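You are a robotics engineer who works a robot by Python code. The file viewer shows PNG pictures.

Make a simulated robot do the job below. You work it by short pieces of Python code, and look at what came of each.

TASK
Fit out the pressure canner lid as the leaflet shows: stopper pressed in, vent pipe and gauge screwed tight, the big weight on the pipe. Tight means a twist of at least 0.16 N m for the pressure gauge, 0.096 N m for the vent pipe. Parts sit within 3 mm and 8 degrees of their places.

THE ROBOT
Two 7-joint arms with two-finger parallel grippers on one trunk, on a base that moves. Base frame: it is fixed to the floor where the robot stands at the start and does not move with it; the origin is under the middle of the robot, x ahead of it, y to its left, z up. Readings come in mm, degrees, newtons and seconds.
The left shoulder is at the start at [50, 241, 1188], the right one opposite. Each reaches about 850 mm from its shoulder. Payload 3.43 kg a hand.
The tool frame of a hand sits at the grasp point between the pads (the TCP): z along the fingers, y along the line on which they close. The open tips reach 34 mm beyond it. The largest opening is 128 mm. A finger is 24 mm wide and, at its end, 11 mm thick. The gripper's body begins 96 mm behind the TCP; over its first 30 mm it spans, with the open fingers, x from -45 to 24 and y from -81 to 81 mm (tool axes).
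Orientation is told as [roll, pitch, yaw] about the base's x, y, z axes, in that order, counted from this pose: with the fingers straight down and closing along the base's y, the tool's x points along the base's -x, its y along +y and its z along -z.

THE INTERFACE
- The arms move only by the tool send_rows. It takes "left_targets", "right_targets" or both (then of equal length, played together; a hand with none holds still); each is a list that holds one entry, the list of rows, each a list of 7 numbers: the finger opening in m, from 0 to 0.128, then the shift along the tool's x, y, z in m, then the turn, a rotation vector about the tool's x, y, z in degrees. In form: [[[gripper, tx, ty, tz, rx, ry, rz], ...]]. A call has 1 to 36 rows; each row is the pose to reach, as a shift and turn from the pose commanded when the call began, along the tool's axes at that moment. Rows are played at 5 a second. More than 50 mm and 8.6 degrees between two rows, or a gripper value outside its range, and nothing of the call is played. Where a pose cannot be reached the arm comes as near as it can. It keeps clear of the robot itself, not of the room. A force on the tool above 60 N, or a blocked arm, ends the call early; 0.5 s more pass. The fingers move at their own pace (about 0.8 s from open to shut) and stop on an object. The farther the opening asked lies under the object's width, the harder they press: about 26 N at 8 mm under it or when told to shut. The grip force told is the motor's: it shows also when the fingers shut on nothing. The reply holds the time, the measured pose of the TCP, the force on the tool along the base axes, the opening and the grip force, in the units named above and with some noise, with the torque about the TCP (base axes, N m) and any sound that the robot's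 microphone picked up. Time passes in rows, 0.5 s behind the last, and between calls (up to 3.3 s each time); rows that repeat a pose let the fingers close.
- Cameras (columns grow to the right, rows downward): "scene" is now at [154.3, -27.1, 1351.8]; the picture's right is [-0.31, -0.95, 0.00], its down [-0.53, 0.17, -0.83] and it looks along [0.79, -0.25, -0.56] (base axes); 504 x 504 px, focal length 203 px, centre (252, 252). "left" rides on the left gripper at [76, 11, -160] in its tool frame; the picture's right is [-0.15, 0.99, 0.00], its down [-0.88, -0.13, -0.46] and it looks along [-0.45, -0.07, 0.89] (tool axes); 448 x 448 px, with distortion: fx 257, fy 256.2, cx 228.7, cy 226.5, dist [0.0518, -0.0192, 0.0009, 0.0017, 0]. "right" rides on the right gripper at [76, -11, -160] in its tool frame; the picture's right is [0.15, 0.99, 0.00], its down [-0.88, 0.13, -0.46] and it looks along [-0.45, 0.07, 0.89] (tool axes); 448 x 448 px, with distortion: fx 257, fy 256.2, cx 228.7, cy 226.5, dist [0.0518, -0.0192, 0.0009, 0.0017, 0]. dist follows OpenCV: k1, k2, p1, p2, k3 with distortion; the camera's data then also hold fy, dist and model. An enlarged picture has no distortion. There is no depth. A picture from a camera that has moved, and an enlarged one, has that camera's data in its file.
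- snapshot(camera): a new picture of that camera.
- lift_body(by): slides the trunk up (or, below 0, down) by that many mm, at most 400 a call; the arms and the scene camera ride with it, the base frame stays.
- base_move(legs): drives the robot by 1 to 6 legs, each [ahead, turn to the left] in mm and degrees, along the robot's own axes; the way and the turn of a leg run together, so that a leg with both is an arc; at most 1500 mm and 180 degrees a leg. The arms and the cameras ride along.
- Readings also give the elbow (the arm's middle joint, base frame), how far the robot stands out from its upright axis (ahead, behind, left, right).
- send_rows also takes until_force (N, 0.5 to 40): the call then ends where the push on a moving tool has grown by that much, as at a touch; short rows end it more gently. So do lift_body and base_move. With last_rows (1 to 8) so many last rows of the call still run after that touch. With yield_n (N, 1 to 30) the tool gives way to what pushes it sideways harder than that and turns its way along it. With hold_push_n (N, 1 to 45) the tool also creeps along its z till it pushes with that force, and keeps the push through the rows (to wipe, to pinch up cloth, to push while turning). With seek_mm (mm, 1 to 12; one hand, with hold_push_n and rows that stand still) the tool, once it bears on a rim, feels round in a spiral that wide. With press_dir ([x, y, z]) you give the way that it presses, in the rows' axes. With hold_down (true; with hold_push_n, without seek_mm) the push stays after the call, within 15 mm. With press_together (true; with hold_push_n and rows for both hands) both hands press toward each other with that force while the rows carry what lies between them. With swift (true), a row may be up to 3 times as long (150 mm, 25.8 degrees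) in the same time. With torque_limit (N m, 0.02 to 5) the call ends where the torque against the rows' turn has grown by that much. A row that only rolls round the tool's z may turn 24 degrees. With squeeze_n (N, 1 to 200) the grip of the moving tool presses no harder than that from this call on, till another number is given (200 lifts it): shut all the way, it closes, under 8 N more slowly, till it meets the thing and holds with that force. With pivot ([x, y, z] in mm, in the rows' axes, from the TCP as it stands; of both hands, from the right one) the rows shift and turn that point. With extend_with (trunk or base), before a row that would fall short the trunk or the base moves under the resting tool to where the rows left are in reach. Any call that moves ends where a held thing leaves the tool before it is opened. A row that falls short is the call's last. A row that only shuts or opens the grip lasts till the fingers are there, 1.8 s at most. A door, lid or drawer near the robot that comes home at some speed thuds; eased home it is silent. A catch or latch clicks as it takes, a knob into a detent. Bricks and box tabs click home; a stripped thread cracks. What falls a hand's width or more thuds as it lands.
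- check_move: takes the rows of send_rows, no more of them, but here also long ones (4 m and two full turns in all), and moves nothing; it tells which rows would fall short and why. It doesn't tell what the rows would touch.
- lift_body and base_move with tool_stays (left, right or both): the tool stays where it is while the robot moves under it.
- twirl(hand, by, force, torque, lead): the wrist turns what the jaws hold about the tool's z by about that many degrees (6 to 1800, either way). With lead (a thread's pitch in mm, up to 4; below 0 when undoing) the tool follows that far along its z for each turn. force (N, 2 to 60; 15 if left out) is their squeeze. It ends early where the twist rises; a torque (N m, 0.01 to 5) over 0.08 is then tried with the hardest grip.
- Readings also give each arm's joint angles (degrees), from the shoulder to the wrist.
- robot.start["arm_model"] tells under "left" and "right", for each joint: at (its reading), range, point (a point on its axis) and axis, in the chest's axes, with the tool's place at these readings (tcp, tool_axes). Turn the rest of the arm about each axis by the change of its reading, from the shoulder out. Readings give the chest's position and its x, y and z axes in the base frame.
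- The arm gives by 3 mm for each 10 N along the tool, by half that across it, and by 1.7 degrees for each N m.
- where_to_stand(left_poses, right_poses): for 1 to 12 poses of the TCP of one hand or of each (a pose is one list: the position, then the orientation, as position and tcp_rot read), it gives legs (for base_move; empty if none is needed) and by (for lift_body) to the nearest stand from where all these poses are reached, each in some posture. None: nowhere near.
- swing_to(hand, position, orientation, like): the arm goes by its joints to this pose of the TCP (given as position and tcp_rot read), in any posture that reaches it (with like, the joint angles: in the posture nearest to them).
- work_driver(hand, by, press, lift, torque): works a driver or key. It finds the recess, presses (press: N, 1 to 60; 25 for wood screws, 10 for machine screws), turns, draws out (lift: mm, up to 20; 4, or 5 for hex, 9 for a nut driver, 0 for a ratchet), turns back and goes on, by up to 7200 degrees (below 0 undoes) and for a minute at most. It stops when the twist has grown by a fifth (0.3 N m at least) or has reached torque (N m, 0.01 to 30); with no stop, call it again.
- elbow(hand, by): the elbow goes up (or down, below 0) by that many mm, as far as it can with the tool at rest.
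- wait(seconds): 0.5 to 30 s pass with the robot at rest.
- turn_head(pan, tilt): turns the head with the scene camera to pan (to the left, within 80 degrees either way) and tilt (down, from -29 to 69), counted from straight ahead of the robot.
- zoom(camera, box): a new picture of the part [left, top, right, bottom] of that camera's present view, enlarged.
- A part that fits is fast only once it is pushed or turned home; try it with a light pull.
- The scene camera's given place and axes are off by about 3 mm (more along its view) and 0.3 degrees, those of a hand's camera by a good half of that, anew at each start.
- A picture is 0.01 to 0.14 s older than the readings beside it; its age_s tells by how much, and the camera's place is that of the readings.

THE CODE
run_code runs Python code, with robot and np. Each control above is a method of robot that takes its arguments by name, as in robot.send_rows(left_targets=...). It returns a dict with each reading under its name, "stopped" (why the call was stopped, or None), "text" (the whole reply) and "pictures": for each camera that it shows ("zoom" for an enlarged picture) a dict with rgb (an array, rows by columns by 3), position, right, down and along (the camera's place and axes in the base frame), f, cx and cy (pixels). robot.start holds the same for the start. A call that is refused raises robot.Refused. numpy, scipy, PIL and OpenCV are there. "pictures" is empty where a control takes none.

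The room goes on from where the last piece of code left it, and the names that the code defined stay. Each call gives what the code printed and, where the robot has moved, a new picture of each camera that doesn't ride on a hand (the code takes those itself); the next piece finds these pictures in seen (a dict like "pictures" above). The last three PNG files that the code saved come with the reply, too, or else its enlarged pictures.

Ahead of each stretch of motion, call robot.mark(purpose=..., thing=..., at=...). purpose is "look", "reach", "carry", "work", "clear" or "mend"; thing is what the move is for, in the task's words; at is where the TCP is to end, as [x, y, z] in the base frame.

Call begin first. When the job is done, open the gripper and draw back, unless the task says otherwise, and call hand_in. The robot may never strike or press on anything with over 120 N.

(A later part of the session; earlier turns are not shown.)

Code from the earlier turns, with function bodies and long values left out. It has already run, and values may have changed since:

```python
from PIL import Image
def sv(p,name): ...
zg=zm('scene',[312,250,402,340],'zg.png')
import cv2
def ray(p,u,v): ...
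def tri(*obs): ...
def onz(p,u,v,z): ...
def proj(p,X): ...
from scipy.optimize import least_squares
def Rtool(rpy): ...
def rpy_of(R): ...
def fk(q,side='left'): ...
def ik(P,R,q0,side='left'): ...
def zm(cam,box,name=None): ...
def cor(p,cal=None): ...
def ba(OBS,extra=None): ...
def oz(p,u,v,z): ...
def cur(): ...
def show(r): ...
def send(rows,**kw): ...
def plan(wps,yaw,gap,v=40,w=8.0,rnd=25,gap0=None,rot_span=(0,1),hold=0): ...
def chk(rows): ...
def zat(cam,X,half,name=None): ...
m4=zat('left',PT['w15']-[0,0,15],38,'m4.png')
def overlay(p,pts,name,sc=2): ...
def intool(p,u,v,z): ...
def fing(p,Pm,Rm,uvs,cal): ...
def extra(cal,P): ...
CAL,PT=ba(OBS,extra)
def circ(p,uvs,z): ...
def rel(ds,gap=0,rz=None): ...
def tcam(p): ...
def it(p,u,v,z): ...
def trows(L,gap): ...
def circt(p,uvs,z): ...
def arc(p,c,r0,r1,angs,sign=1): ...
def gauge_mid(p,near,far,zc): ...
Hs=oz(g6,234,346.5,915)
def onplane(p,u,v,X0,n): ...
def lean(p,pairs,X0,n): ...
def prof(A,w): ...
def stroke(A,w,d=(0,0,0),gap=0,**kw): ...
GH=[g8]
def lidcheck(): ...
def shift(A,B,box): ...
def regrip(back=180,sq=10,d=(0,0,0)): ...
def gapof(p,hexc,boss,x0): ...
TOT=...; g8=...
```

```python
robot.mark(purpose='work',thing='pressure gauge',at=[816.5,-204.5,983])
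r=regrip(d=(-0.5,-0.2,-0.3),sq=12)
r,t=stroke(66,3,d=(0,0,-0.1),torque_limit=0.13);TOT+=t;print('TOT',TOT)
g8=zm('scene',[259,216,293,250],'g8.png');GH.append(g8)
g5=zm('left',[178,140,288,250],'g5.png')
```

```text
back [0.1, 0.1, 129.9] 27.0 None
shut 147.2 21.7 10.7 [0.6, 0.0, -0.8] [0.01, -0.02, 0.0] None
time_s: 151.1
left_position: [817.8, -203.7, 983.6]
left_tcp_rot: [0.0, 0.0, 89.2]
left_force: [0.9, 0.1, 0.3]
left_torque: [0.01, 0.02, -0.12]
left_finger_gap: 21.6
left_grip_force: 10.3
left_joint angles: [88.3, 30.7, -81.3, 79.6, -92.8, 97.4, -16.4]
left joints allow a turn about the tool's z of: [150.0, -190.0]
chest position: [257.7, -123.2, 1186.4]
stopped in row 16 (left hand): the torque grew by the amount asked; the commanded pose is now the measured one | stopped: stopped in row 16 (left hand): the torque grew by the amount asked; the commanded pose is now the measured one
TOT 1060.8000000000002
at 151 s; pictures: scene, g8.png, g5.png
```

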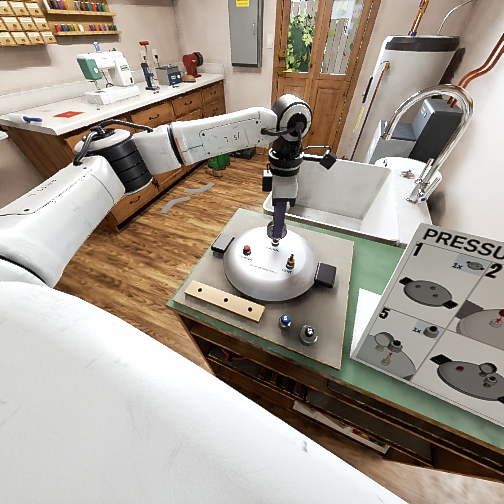

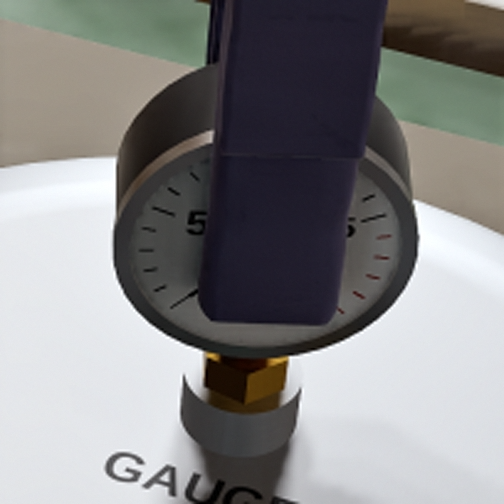

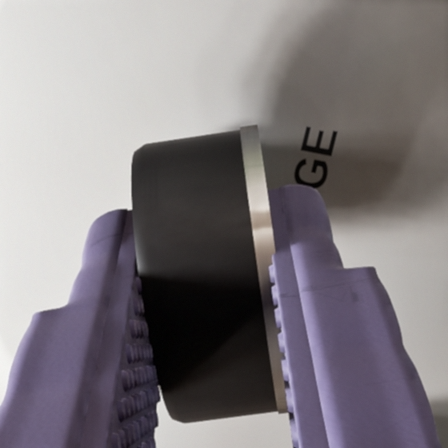

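```python
robot.mark(purpose='work',thing='pressure gauge',at=[817.5,-204,983.5])
r=send(trows([(0,0,0,a) for a in (1,2,3,4,4)],0),squeeze_n=16)
```

```text
time_s: 152.1
left_position: [817.7, -203.8, 983.6]
left_tcp_rot: [0.0, 0.0, 85.7]
left_force: [-0.4, -0.2, 0.1]
left_torque: [0.03, 0.01, 0.18]
left_finger_gap: 21.5
left_grip_force: 15.4
left_joint angles: [88.3, 30.7, -81.4, 79.6, -92.8, 97.3, -19.8]
left joints allow a turn about the tool's z of: [150.0, -190.0]
chest position: [257.7, -123.3, 1186.4] | stopped: None
at 152 s; pictures: scene
```

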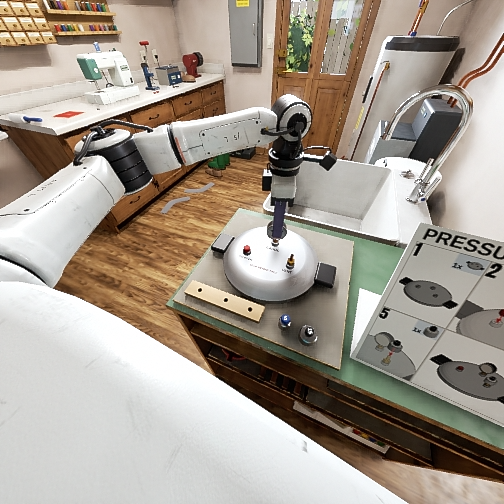

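```python
r=send(trows([(0,0,0,a) for a in (1,2,3,4,4,4,4)],0))
print(r['left_torque'])
```

```text
time_s: 153.6
left_position: [817.7, -203.8, 983.6]
left_tcp_rot: [0.1, 0.1, 81.8]
left_force: [-3.0, 0.4, 0.4]
left_mean force: [-2.92, 0.26, 0.01]
left_torque: [0.02, -0.03, 0.24]
left_finger_gap: 21.5
left_grip_force: 15.1
left_joint angles: [88.3, 30.6, -81.4, 79.5, -92.7, 97.3, -23.7]
left joints allow a turn about the tool's z of: [140.0, -190.0]
chest position: [257.4, -123.2, 1186.4] | stopped: None
[0.02, -0.03, 0.24]
at 154 s; pictures: scene
```

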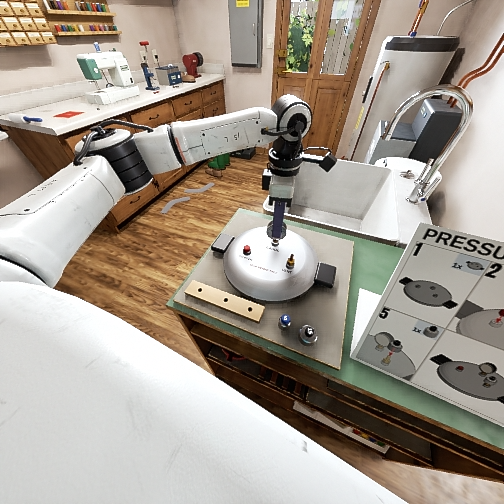

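```python
r=send(rel([[-0.3,0,0],[-0.6,0,0],[-.8,0,0],[-.8,0,0]],rz=[1,2,3,3]))
g5=zm('left',[178,140,288,250],'g5.png');lidcheck()
```

```text
time_s: 154.5
left_position: [817.6, -203.8, 983.6]
left_tcp_rot: [0.0, 0.0, 78.8]
left_force: [-1.3, 0.6, 0.6]
left_torque: [0.01, -0.02, 0.29]
left_finger_gap: 21.5
left_grip_force: 14.8
left_joint angles: [88.4, 30.7, -81.4, 79.6, -92.8, 97.3, -26.6]
left joints allow a turn about the tool's z of: [140.0, -200.0]
chest position: [257.7, -123.3, 1186.4] | stopped: None
lid shift [(array([0.3, 0.4]), 0.93), (array([-0.1,  0.4]), 0.93), (array([0.4, 0.4]), 0.93)]
at 155 s; pictures: scene, g5.png
```

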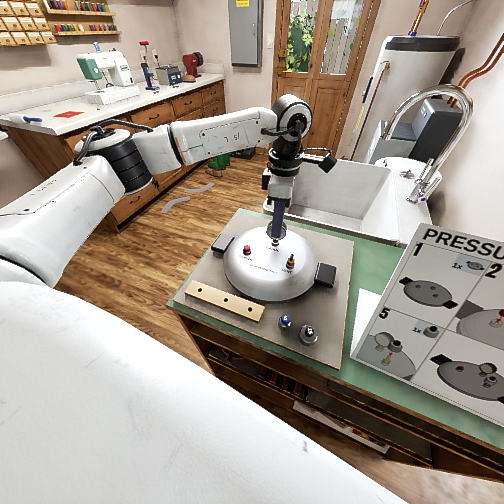

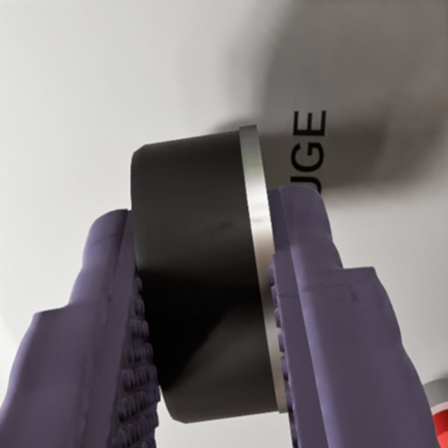

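```python
gauge_mid(g5,[(133,149),(256,125)],[(172,423),(289,410)],25.7)
r=send(rel([[0,0,0]]*4,rz=[.8,1.6,2.4,2.4]))
```

```text
x -1.06 y 0.0 R 27.17 ys [-11.76  12.03 -11.52  11.26] turn 0.3
time_s: 155.4
left_position: [817.5, -203.8, 983.6]
left_tcp_rot: [0.0, 0.0, 76.5]
left_force: [3.0, -0.3, 0.6]
left_torque: [-0.01, -0.01, 0.3]
left_finger_gap: 21.5
left_grip_force: 15.4
left_joint angles: [88.4, 30.7, -81.4, 79.9, -92.8, 97.3, -28.9]
left joints allow a turn about the tool's z of: [140.0, -200.0]
chest position: [258.0, -123.3, 1186.4] | stopped: None
at 155 s; pictures: scene
```

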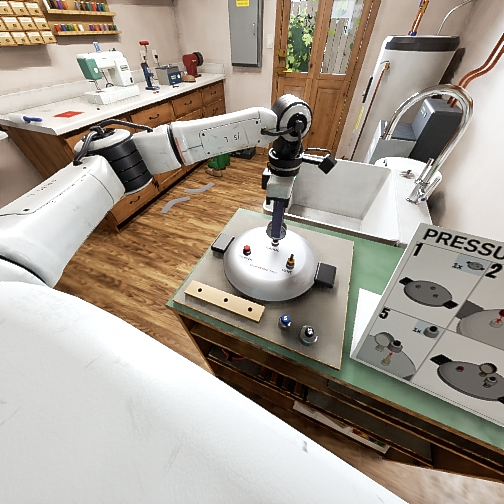

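```python
print('knob',circ(m4,[(115,245),(140,212),(185,211),(226,255),(222,295),(190,309),(140,290)],901))
for z in (882,885,888): print(z,circ(m4,[(111,180),(140,120),(205,98),(280,120),(340,185),(354,255),(325,303)],z))
robot.mark(purpose='clear',thing='pressure gauge',at=[817.5,-203.8,1035])
r=send(rel([[0,0,0]],gap=46),squeeze_n=200)
P0,Rc=cur()
rows=plan([[P0[0],P0[1],1050],[565.8,-268.3,1030],[565.8,-268.3,955]],72,46,v=36,rnd=25,rot_span=(0.25,0.9))
print(len(rows));chk(rows)
robot.mark(purpose='reach',thing='big weight',at=[565.8,-268.3,922])
r=send(rows)
w1=zat('left',np.array([565.8,-268.3,895]),50,'w1.png')
w2=zat('scene',np.array([565.8,-268.3,895]),25,'w2.png')
w3=zm('scene',[236,215,302,281],'w3.png')
```

```text
knob (array([ 566.37, -266.88]), np.float64(16.480167399002916))
882 (array([ 566.52, -267.69]), np.float64(38.07646138622431))
885 (array([ 566.4 , -265.54]), np.float64(37.6471639776812))
888 (array([ 566.19, -263.32]), np.float64(37.05766122022964))
time_s: 156.4
left_position: [815.6, -205.1, 982.8]
left_tcp_rot: [-0.1, 0.0, 75.9]
left_force: [0.5, 0.1, 0.2]
left_mean force: [0.95, -0.1, 0.05]
left_torque: [0.03, -0.05, 0.01]
left_finger_gap: 45.6
left_grip_force: 0.2
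left_joint angles: [88.4, 30.7, -81.4, 79.9, -92.8, 97.3, -29.4]
left joints allow a turn about the tool's z of: [140.0, -200.0]
chest position: [257.7, -123.2, 1186.4] | stopped: None
14
every row is in reach
time_s: 159.7
left_position: [566.7, -268.9, 955.7]
left_tcp_rot: [0.1, -0.2, 72.3]
left_force: [-0.2, 0.0, -0.5]
left_torque: [-0.02, -0.01, 0.03]
left_finger_gap: 45.6
left_grip_force: 0.1
left_joint angles: [89.9, 15.3, -88.6, 111.7, -89.5, 91.5, 14.5]
left joints allow a turn about the tool's z of: [180.0, -150.0]
chest position: [257.0, -123.7, 1183.4] | stopped: None
at 160 s; pictures: scene, w1.png, w2.png, w3.png
```

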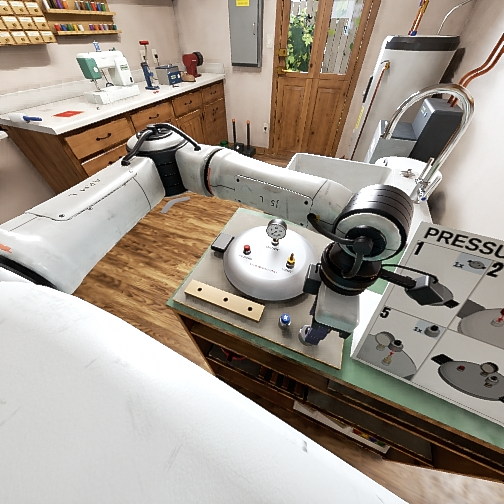

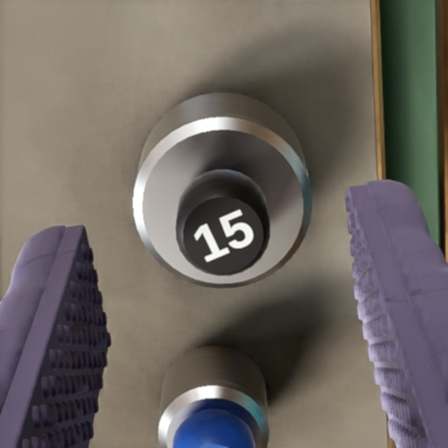

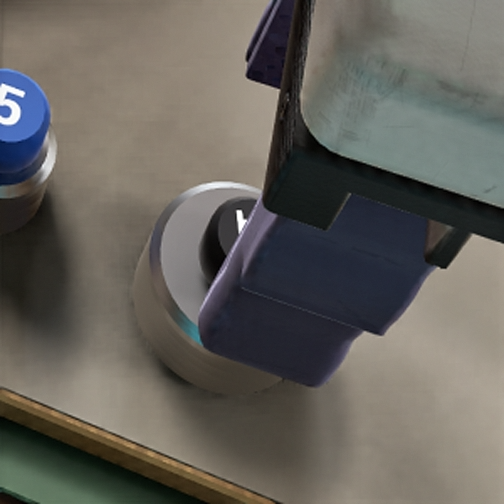

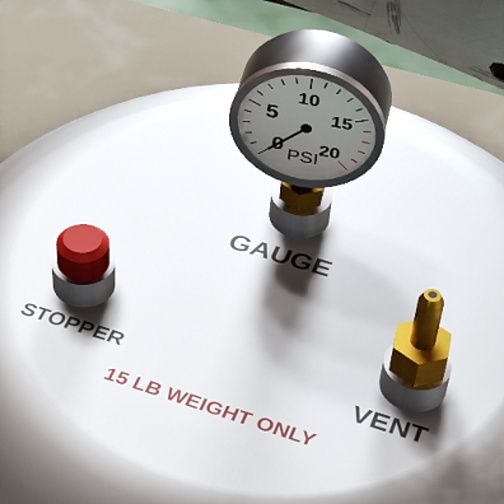

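```python
P0,Rc=cur()
kc=circt(w1,[(183,236),(195,207),(223,196),(252,207),(264,235),(252,264),(223,275),(195,264)],P0[2]-901.7);print(kc)
bc=circt(w1,[(142,207),(165,153),(222,130),(281,153),(304,207),(281,260),(223,283)],P0[2]-885.7);print(bc)
bb=circt(w1,[(147,135),(180,101),(220,92),(260,101),(293,133)],P0[2]-863);print(bb)
```

```text
(array([-0.83, -0.21]), np.float64(16.45624664951216))
(array([-0.58, -0.21]), np.float64(34.04671594254765))
(array([ 0.04, -0.64]), np.float64(37.897448518568325))
at 160 s; pictures: none, as the robot has not moved
```

```python
r=send(trows([(-.4,-.2,8,0),(-.8,-.3,21,0),(-.8,-.3,32.5,0)],32))
r=send(trows([(0,0,0,0)],0))
w4=zm('left',[188,150,278,240],'w4.png')
if 14<r['left_finger_gap']<23:
    P0,Rc=cur()
    rows=plan([[P0[0],P0[1],1045],[736.3,-239.7,1045],[736.3,-239.7,1027]],72,0,v=32,rnd=45)
    print(len(rows));chk(rows)
    robot.mark(purpose='carry',thing='big weight',at=[736.3,-239.7,995])
    r=send(rows)
    w5=zm('left',[183,125,273,215],'w5.png')
    w6=zat('scene',np.array([736.3,-239.7,955]),22,'w6.png')
```

```text
time_s: 160.6
left_position: [566.6, -268.1, 922.2]
left_tcp_rot: [0.1, -0.2, 72.2]
left_force: [0.2, -0.4, -0.1]
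left_torque: [0.0, 0.01, -0.03]
left_finger_gap: 31.1
left_grip_force: 0.0
left_joint angles: [86.9, 15.6, -91.7, 111.6, -93.7, 88.9, 14.2]
left joints allow a turn about the tool's z of: [180.0, -160.0]
chest position: [257.1, -123.7, 1183.4] | stopped: None
time_s: 161.4
left_position: [566.3, -268.0, 922.4]
left_tcp_rot: [0.1, -0.2, 72.2]
left_force: [-1.0, 0.4, -0.3]
left_mean force: [-0.21, -0.13, 0.2]
left_torque: [-0.02, 0.0, -0.04]
left_finger_gap: 17.9
left_grip_force: 25.3
left_joint angles: [86.9, 15.6, -91.7, 111.7, -93.7, 88.9, 14.3]
left joints allow a turn about the tool's z of: [180.0, -160.0]
chest position: [256.9, -123.7, 1183.4] | stopped: None
12
every row is in reach
time_s: 164.2
left_position: [739.3, -236.7, 1028.3]
left_tcp_rot: [0.1, 0.3, 71.6]
left_force: [0.3, 0.3, -2.7]
left_torque: [-0.02, 0.01, -0.01]
left_finger_gap: 17.9
left_grip_force: 25.9
left_joint angles: [94.4, 27.2, -81.6, 90.4, -85.8, 100.0, -18.6]
left joints allow a turn about the tool's z of: [150.0, -190.0]
chest position: [257.1, -123.8, 1183.4] | stopped: None
at 164 s; pictures: scene, w4.png, w5.png, w6.png
```

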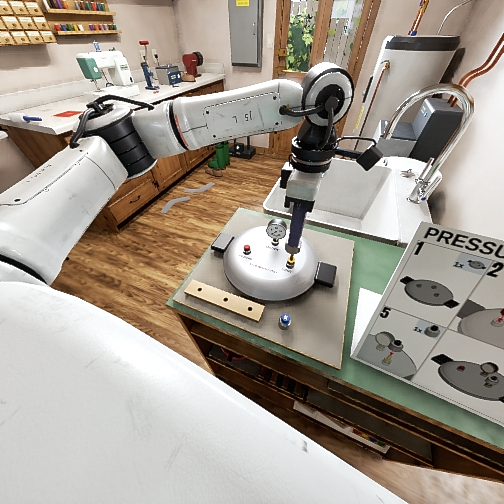

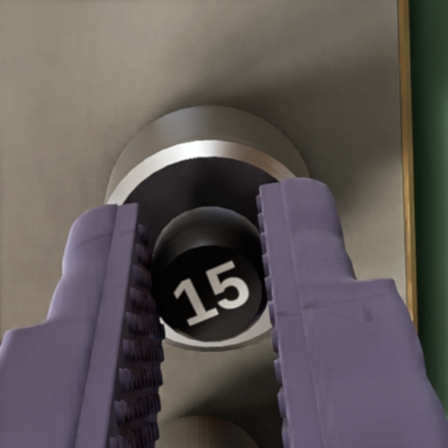

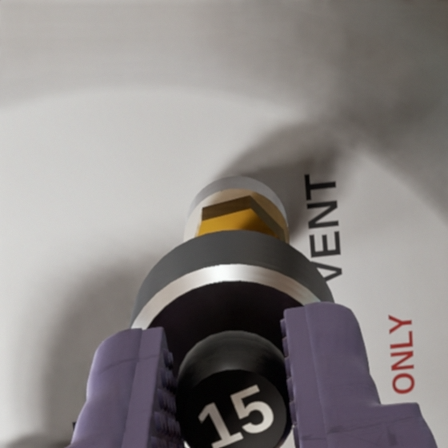

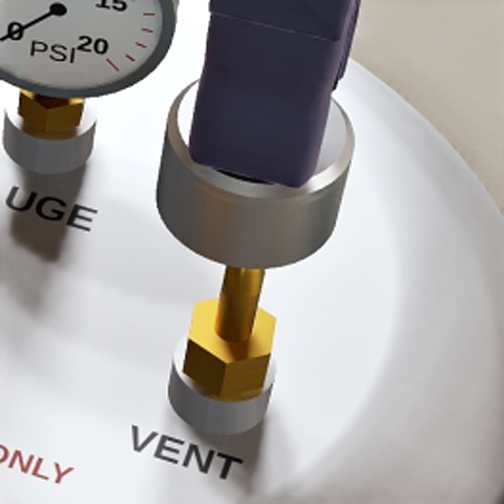

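```python
P0,Rc=cur();h=P0[2]-916.3
wk=circt(w4,[(161,293),(175,258),(210,245),(246,257),(262,291),(248,325),(212,339),(176,326)],20.7);print('knob',wk)
wb=circt(w5,[(133,296),(152,262),(188,238),(230,230),(272,237),(310,264),(330,296)],59.4);print('body bottom',wb)
H=[it(w5,u,v,h-12)[:2] for u,v in [(202,221),(248,208),(281,240)]]
s=least_squares(lambda x:np.concatenate([H[i]-x[:2]-10.55*np.array([np.cos(x[2]+i*np.pi/3),np.sin(x[2]+i*np.pi/3)]) for i in range(3)]),[0,0,-.5]);print('hex',s.x,s.fun)
print('boss',circt(w5,[(186,232),(200,203),(237,188),(272,201),(289,232)],h))
dW=Rc@(np.r_[s.x[:2],h-12]-np.r_[wk[0],59.4]);print(dW)
hs=[oz(w6,u,v,927) for u,v in [(192,309),(188,344),(227,364),(271,352),(276,317)]];pc=(hs[0]+hs[3]+hs[1]+hs[4])/4
print('scene: pipe',pc,'weight',circ(w6,[(157,205),(175,243),(210,263),(245,268),(290,260),(322,240),(337,210)],P0[2]-59.4-1.3))
```

```text
knob (array([0.6 , 0.29]), np.float64(15.874596729562608))
body bottom (array([ 0.94, -0.36]), np.float64(38.11881106136627))
hex [ 3.61  1.1  -0.66] [-0.14  0.64 -0.28 -0.02  0.42 -0.61]
boss (array([3.53, 1.55]), np.float64(22.68032940787139))
[ -1.86  -2.78 -40.58]
scene: pipe [ 736.23 -239.12  927.  ] weight (array([ 738.04, -235.85]), np.float64(38.094979272078334))
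at 164 s; pictures: none, as the robot has not moved
```

```python
x,y=-1.7,-2.7
r=send(rel([[.7*x,.7*y,-4],[x,y,-9]]+[[x,y,-z] for z in (13,16,19,22,25,28,31,33.5,36,38,40,42)]),until_force=4)
w5=zm('left',[183,125,273,215],'w5.png')
w6=zat('scene',np.array([736.3,-239.7,945]),22,'w6.png')
```

```text
time_s: 165.8
left_position: [734.7, -242.4, 1012.2]
left_tcp_rot: [0.1, 0.3, 71.6]
left_force: [-0.8, 0.4, -1.8]
left_torque: [0.0, -0.03, -0.03]
left_finger_gap: 17.9
left_grip_force: 26.2
left_joint angles: [93.3, 27.0, -83.3, 91.2, -86.8, 97.8, -17.7]
left joints allow a turn about the tool's z of: [150.0, -190.0]
chest position: [256.3, -126.3, 1185.6]
stopped in row 5 (left hand): the force on the tool changed by as much as was asked; the commanded pose now lies on the row's line, as far along as the tool got | stopped: stopped in row 5 (left hand): the force on the tool changed by as much as was asked; the commanded pose now lies on the row's line, as far along as the tool got
at 166 s; pictures: scene, w5.png, w6.png
```

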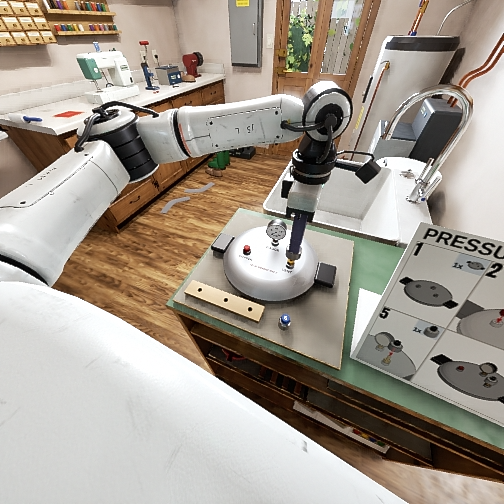

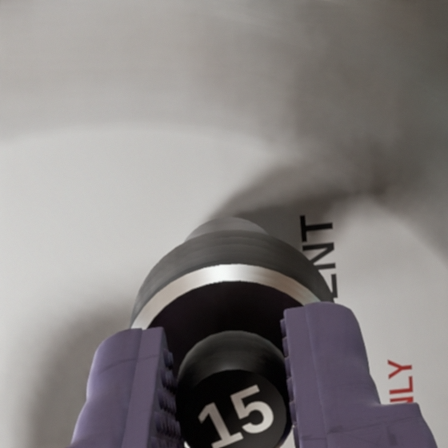

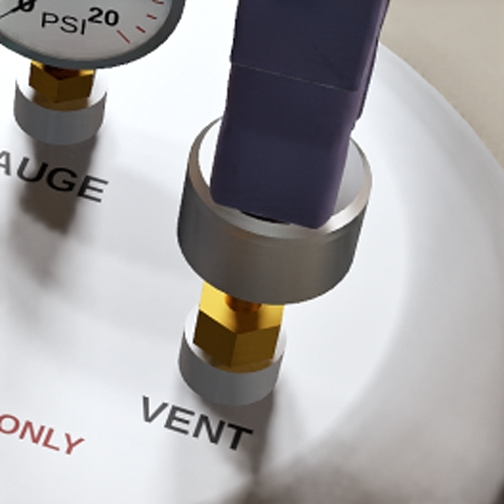

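```python
P0,Rc=cur();h=P0[2]-916.3
b1=circ(w6,[(179,362),(188,387),(208,401),(228,405),(252,401),(272,388),(281,368)],903);print('boss foot',b1)
for dz in (0,1.3,2.6): print(dz,circ(w6,[(177,238),(192,274),(228,298),(268,304),(310,296),(342,275),(356,245)],P0[2]-59.4-dz))
Q=np.array([it(w5,u,v,h+12)[:2] for u,v in [(188,237),(205,222),(228,216.5),(250,221),(268,234)]]);print(least_squares(lambda c:np.linalg.norm(Q-c,axis=1)-11.45,[0,0]).x)
```

```text
boss foot (array([ 736.96, -239.47]), np.float64(23.493728556517308))
0 (array([ 733.38, -239.73]), np.float64(38.46273288181383))
1.3 (array([ 734.54, -240.03]), np.float64(38.63009188424513))
2.6 (array([ 735.63, -240.33]), np.float64(38.669465736322))
[-1.45 -0.98]
at 166 s; pictures: none, as the robot has not moved
```

```python
robot.mark(purpose='mend',thing='big weight',at=[736.5,-240,995])
x,y=1.8,2.0
r=send(rel([[.7*x,.7*y,0.5],[x,y,0]]+[[x,y,-z] for z in (2,4.5,7,10,13,16,18,20,22,24,26)]),until_force=4)
w5=zm('left',[183,125,273,215],'w5.png')
w6=zat('scene',np.array([736.3,-239.7,945]),22,'w6.png')
```

```text
time_s: 168.7
left_position: [737.5, -239.7, 993.7]
left_tcp_rot: [0.1, 0.3, 71.7]
left_force: [-0.7, 0.3, 0.6]
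left_torque: [0.01, 0.05, -0.02]
left_finger_gap: 17.9
left_grip_force: 25.9
left_joint angles: [91.5, 27.4, -84.2, 91.5, -88.4, 96.2, -18.1]
left joints allow a turn about the tool's z of: [150.0, -190.0]
chest position: [256.1, -126.2, 1185.5]
stopped in row 12 (left hand): the force on the tool changed by as much as was asked; the commanded pose now lies on the row's line, as far along as the tool got | stopped: stopped in row 12 (left hand): the force on the tool changed by as much as was asked; the commanded pose now lies on the row's line, as far along as the tool got
at 169 s; pictures: scene, w5.png, w6.png
```

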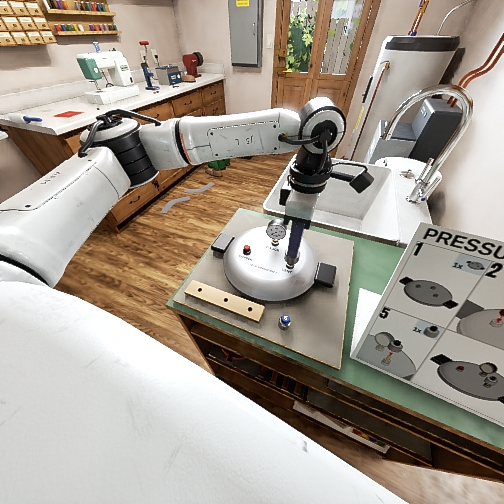

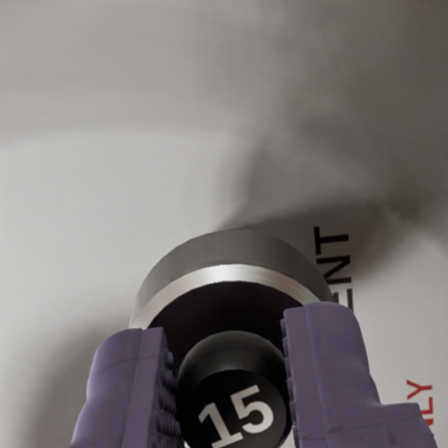

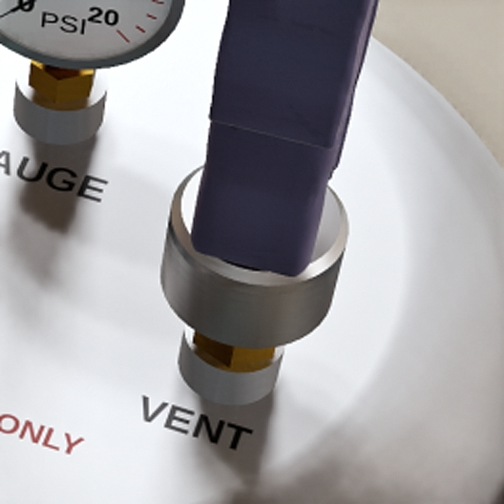

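```python
lf=zm('scene',[458,352,504,398],'lf.png')
Image.fromarray(cv2.resize(zg['rgb'][105:215,320:430],None,fx=7,fy=7,interpolation=cv2.INTER_CUBIC)).save('lf2.png')
```

```text
at 169 s; pictures: lf.png, lf2.png
```

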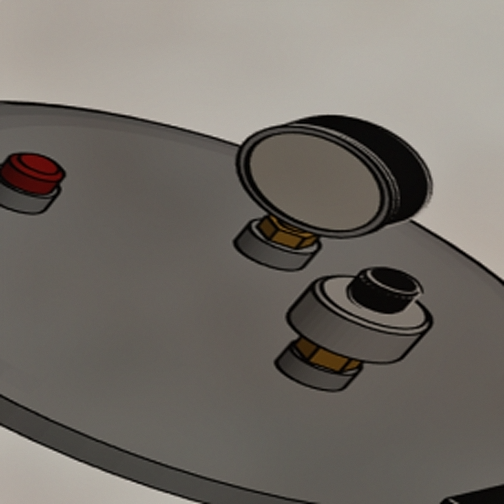

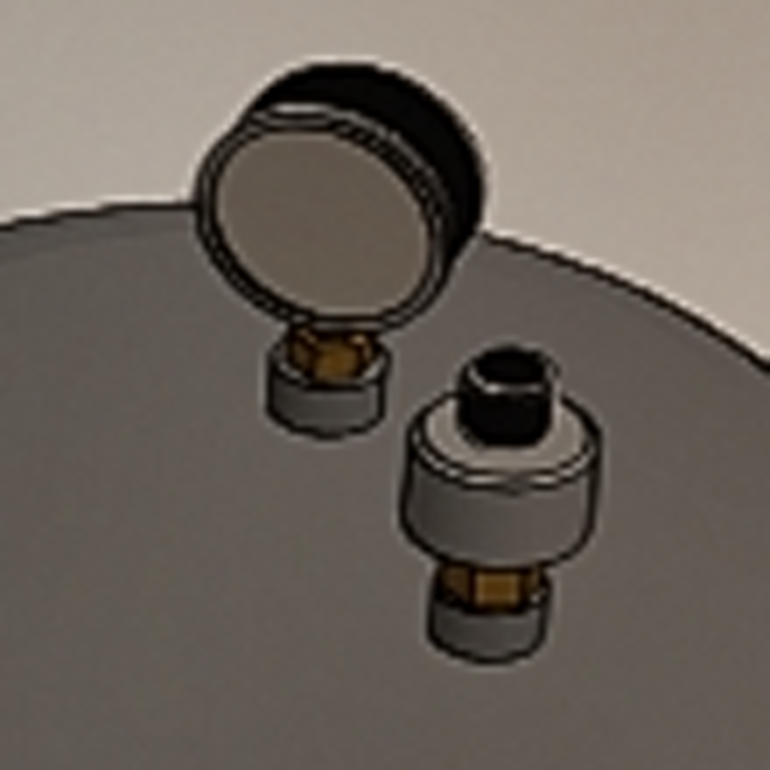

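```python
robot.mark(purpose='clear',thing='big weight',at=[690,-200,1130])
r=send(rel([[0,0,0]],gap=50))
P0,Rc=cur()
rows=plan([[P0[0],P0[1],1075],[690,-200,1130]],71.7,100,gap0=50,v=32,rnd=35);chk(rows)
r=send(rows)
f1=zm('scene',[236,215,312,291],'f1.png')
f2=zat('left',np.array([780,-190,930]),75,'f2.png')
w7=zat('scene',np.array([736.3,-239.7,945]),22,'w7.png')
```

```text
time_s: 169.5
left_position: [737.5, -239.7, 993.6]
left_tcp_rot: [0.1, 0.3, 71.7]
left_force: [0.4, -0.2, 0.1]
left_mean force: [0.22, 0.15, -0.04]
left_torque: [0.0, 0.03, 0.02]
left_finger_gap: 49.9
left_grip_force: 0.1
left_joint angles: [91.5, 27.4, -84.2, 91.6, -88.4, 96.2, -18.1]
left joints allow a turn about the tool's z of: [150.0, -190.0]
chest position: [256.2, -126.2, 1185.6] | stopped: None
every row is in reach
time_s: 171.4
left_position: [687.4, -199.4, 1130.2]
left_tcp_rot: [-0.2, 0.2, 71.8]
left_force: [0.4, 0.2, 0.8]
left_torque: [0.0, 0.01, -0.02]
left_finger_gap: 99.9
left_grip_force: 0.0
left_joint angles: [113.4, 31.9, -86.7, 98.8, -67.8, 101.8, -12.5]
left joints allow a turn about the tool's z of: [160.0, -210.0]
chest position: [256.4, -126.3, 1185.6] | stopped: None
at 171 s; pictures: scene, f1.png, f2.png, w7.png
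```

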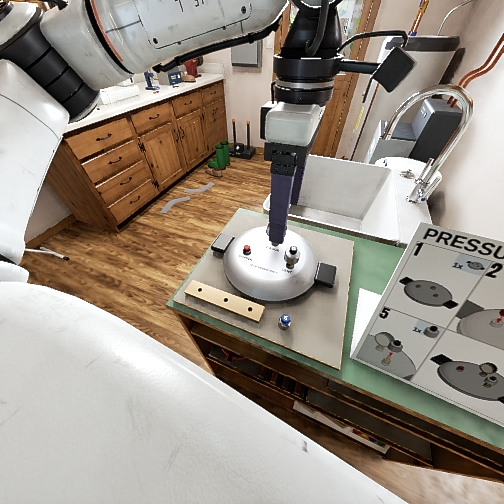

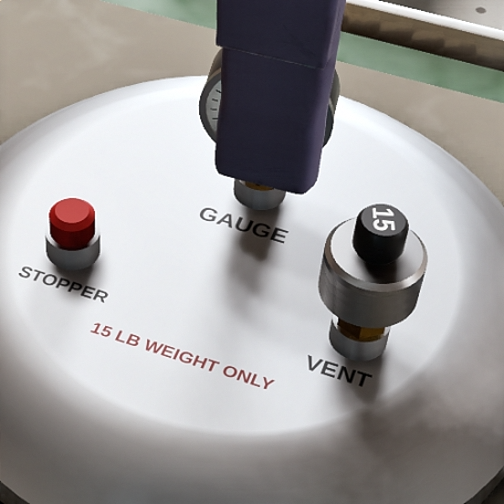

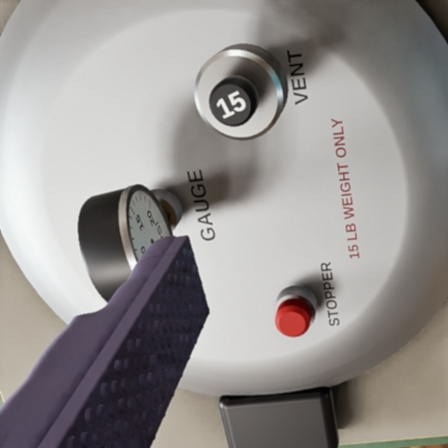

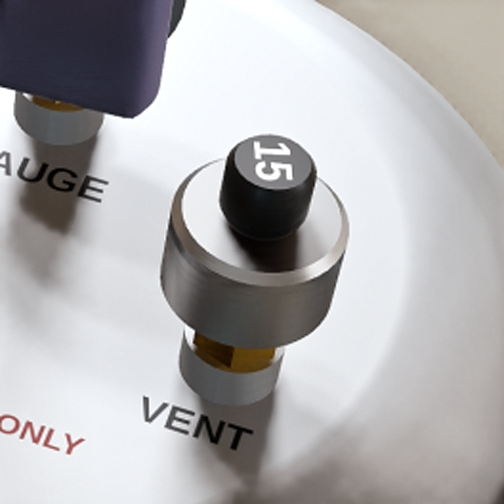

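```python
lidcheck()
print('weight knob',tri((cor(w7),273,161),(cor(f2),231,104)),'vent',PT['pV'])
print('stopper top',tri((cor(f1),72,210),(cor(f2),293,321)),'port',PT['pS'])
uv=[(231,115),(240,87),(268,70),(300,67),(345,80),(374,107),(384,140),(372,170),(345,185),(310,188),(270,173),(241,146)]
def res(x):
    n=np.array([np.cos(x[0]),np.sin(x[0]),0]);c=np.array([x[1],x[2],958])-11.5*n
    return [np.linalg.norm(onplane(w3,u,v,c,n)-c)-27.2 for u,v in uv]
s=least_squares(res,[-.25,817,-203]);print('dial yaw',np.degrees(s.x[0]),s.x[1:],'lid yaw -20.3',np.abs(s.fun).max())
print('5 weight',oz(w2,7,104,900),PT['w5'])
```

```text
lid shift [(array([0.2, 0. ]), 0.97), (array([0.3, 0. ]), 0.97), (array([ 0.3, -0.1]), 0.94)]
weight knob (array([ 735. , -240.4,  973.5]), [1.7, 1.7]) vent [ 736.9  -239.67  914.81]
stopper top (array([ 776.6, -124.6,  928.9]), [2.4, 2.4]) port [ 780.16 -122.6   914.82]
dial yaw -16.3379281823537 [ 817.56 -203.92] lid yaw -20.3 0.9095028153322708
5 weight [ 593.5 -217.7  900. ] [ 593.24 -217.55  900.27]
at 171 s; pictures: 268_zoom.png
```

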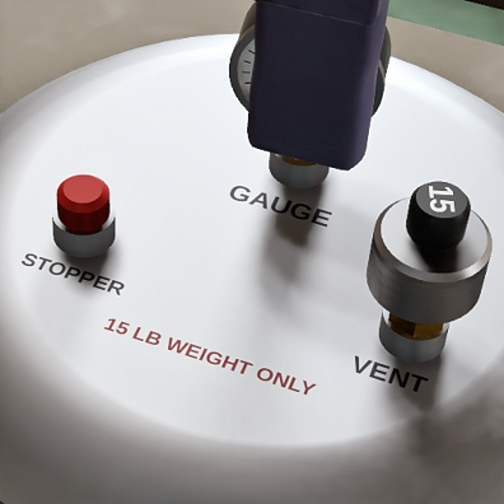

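Request:
hand_in()

```text
Handed in.
```

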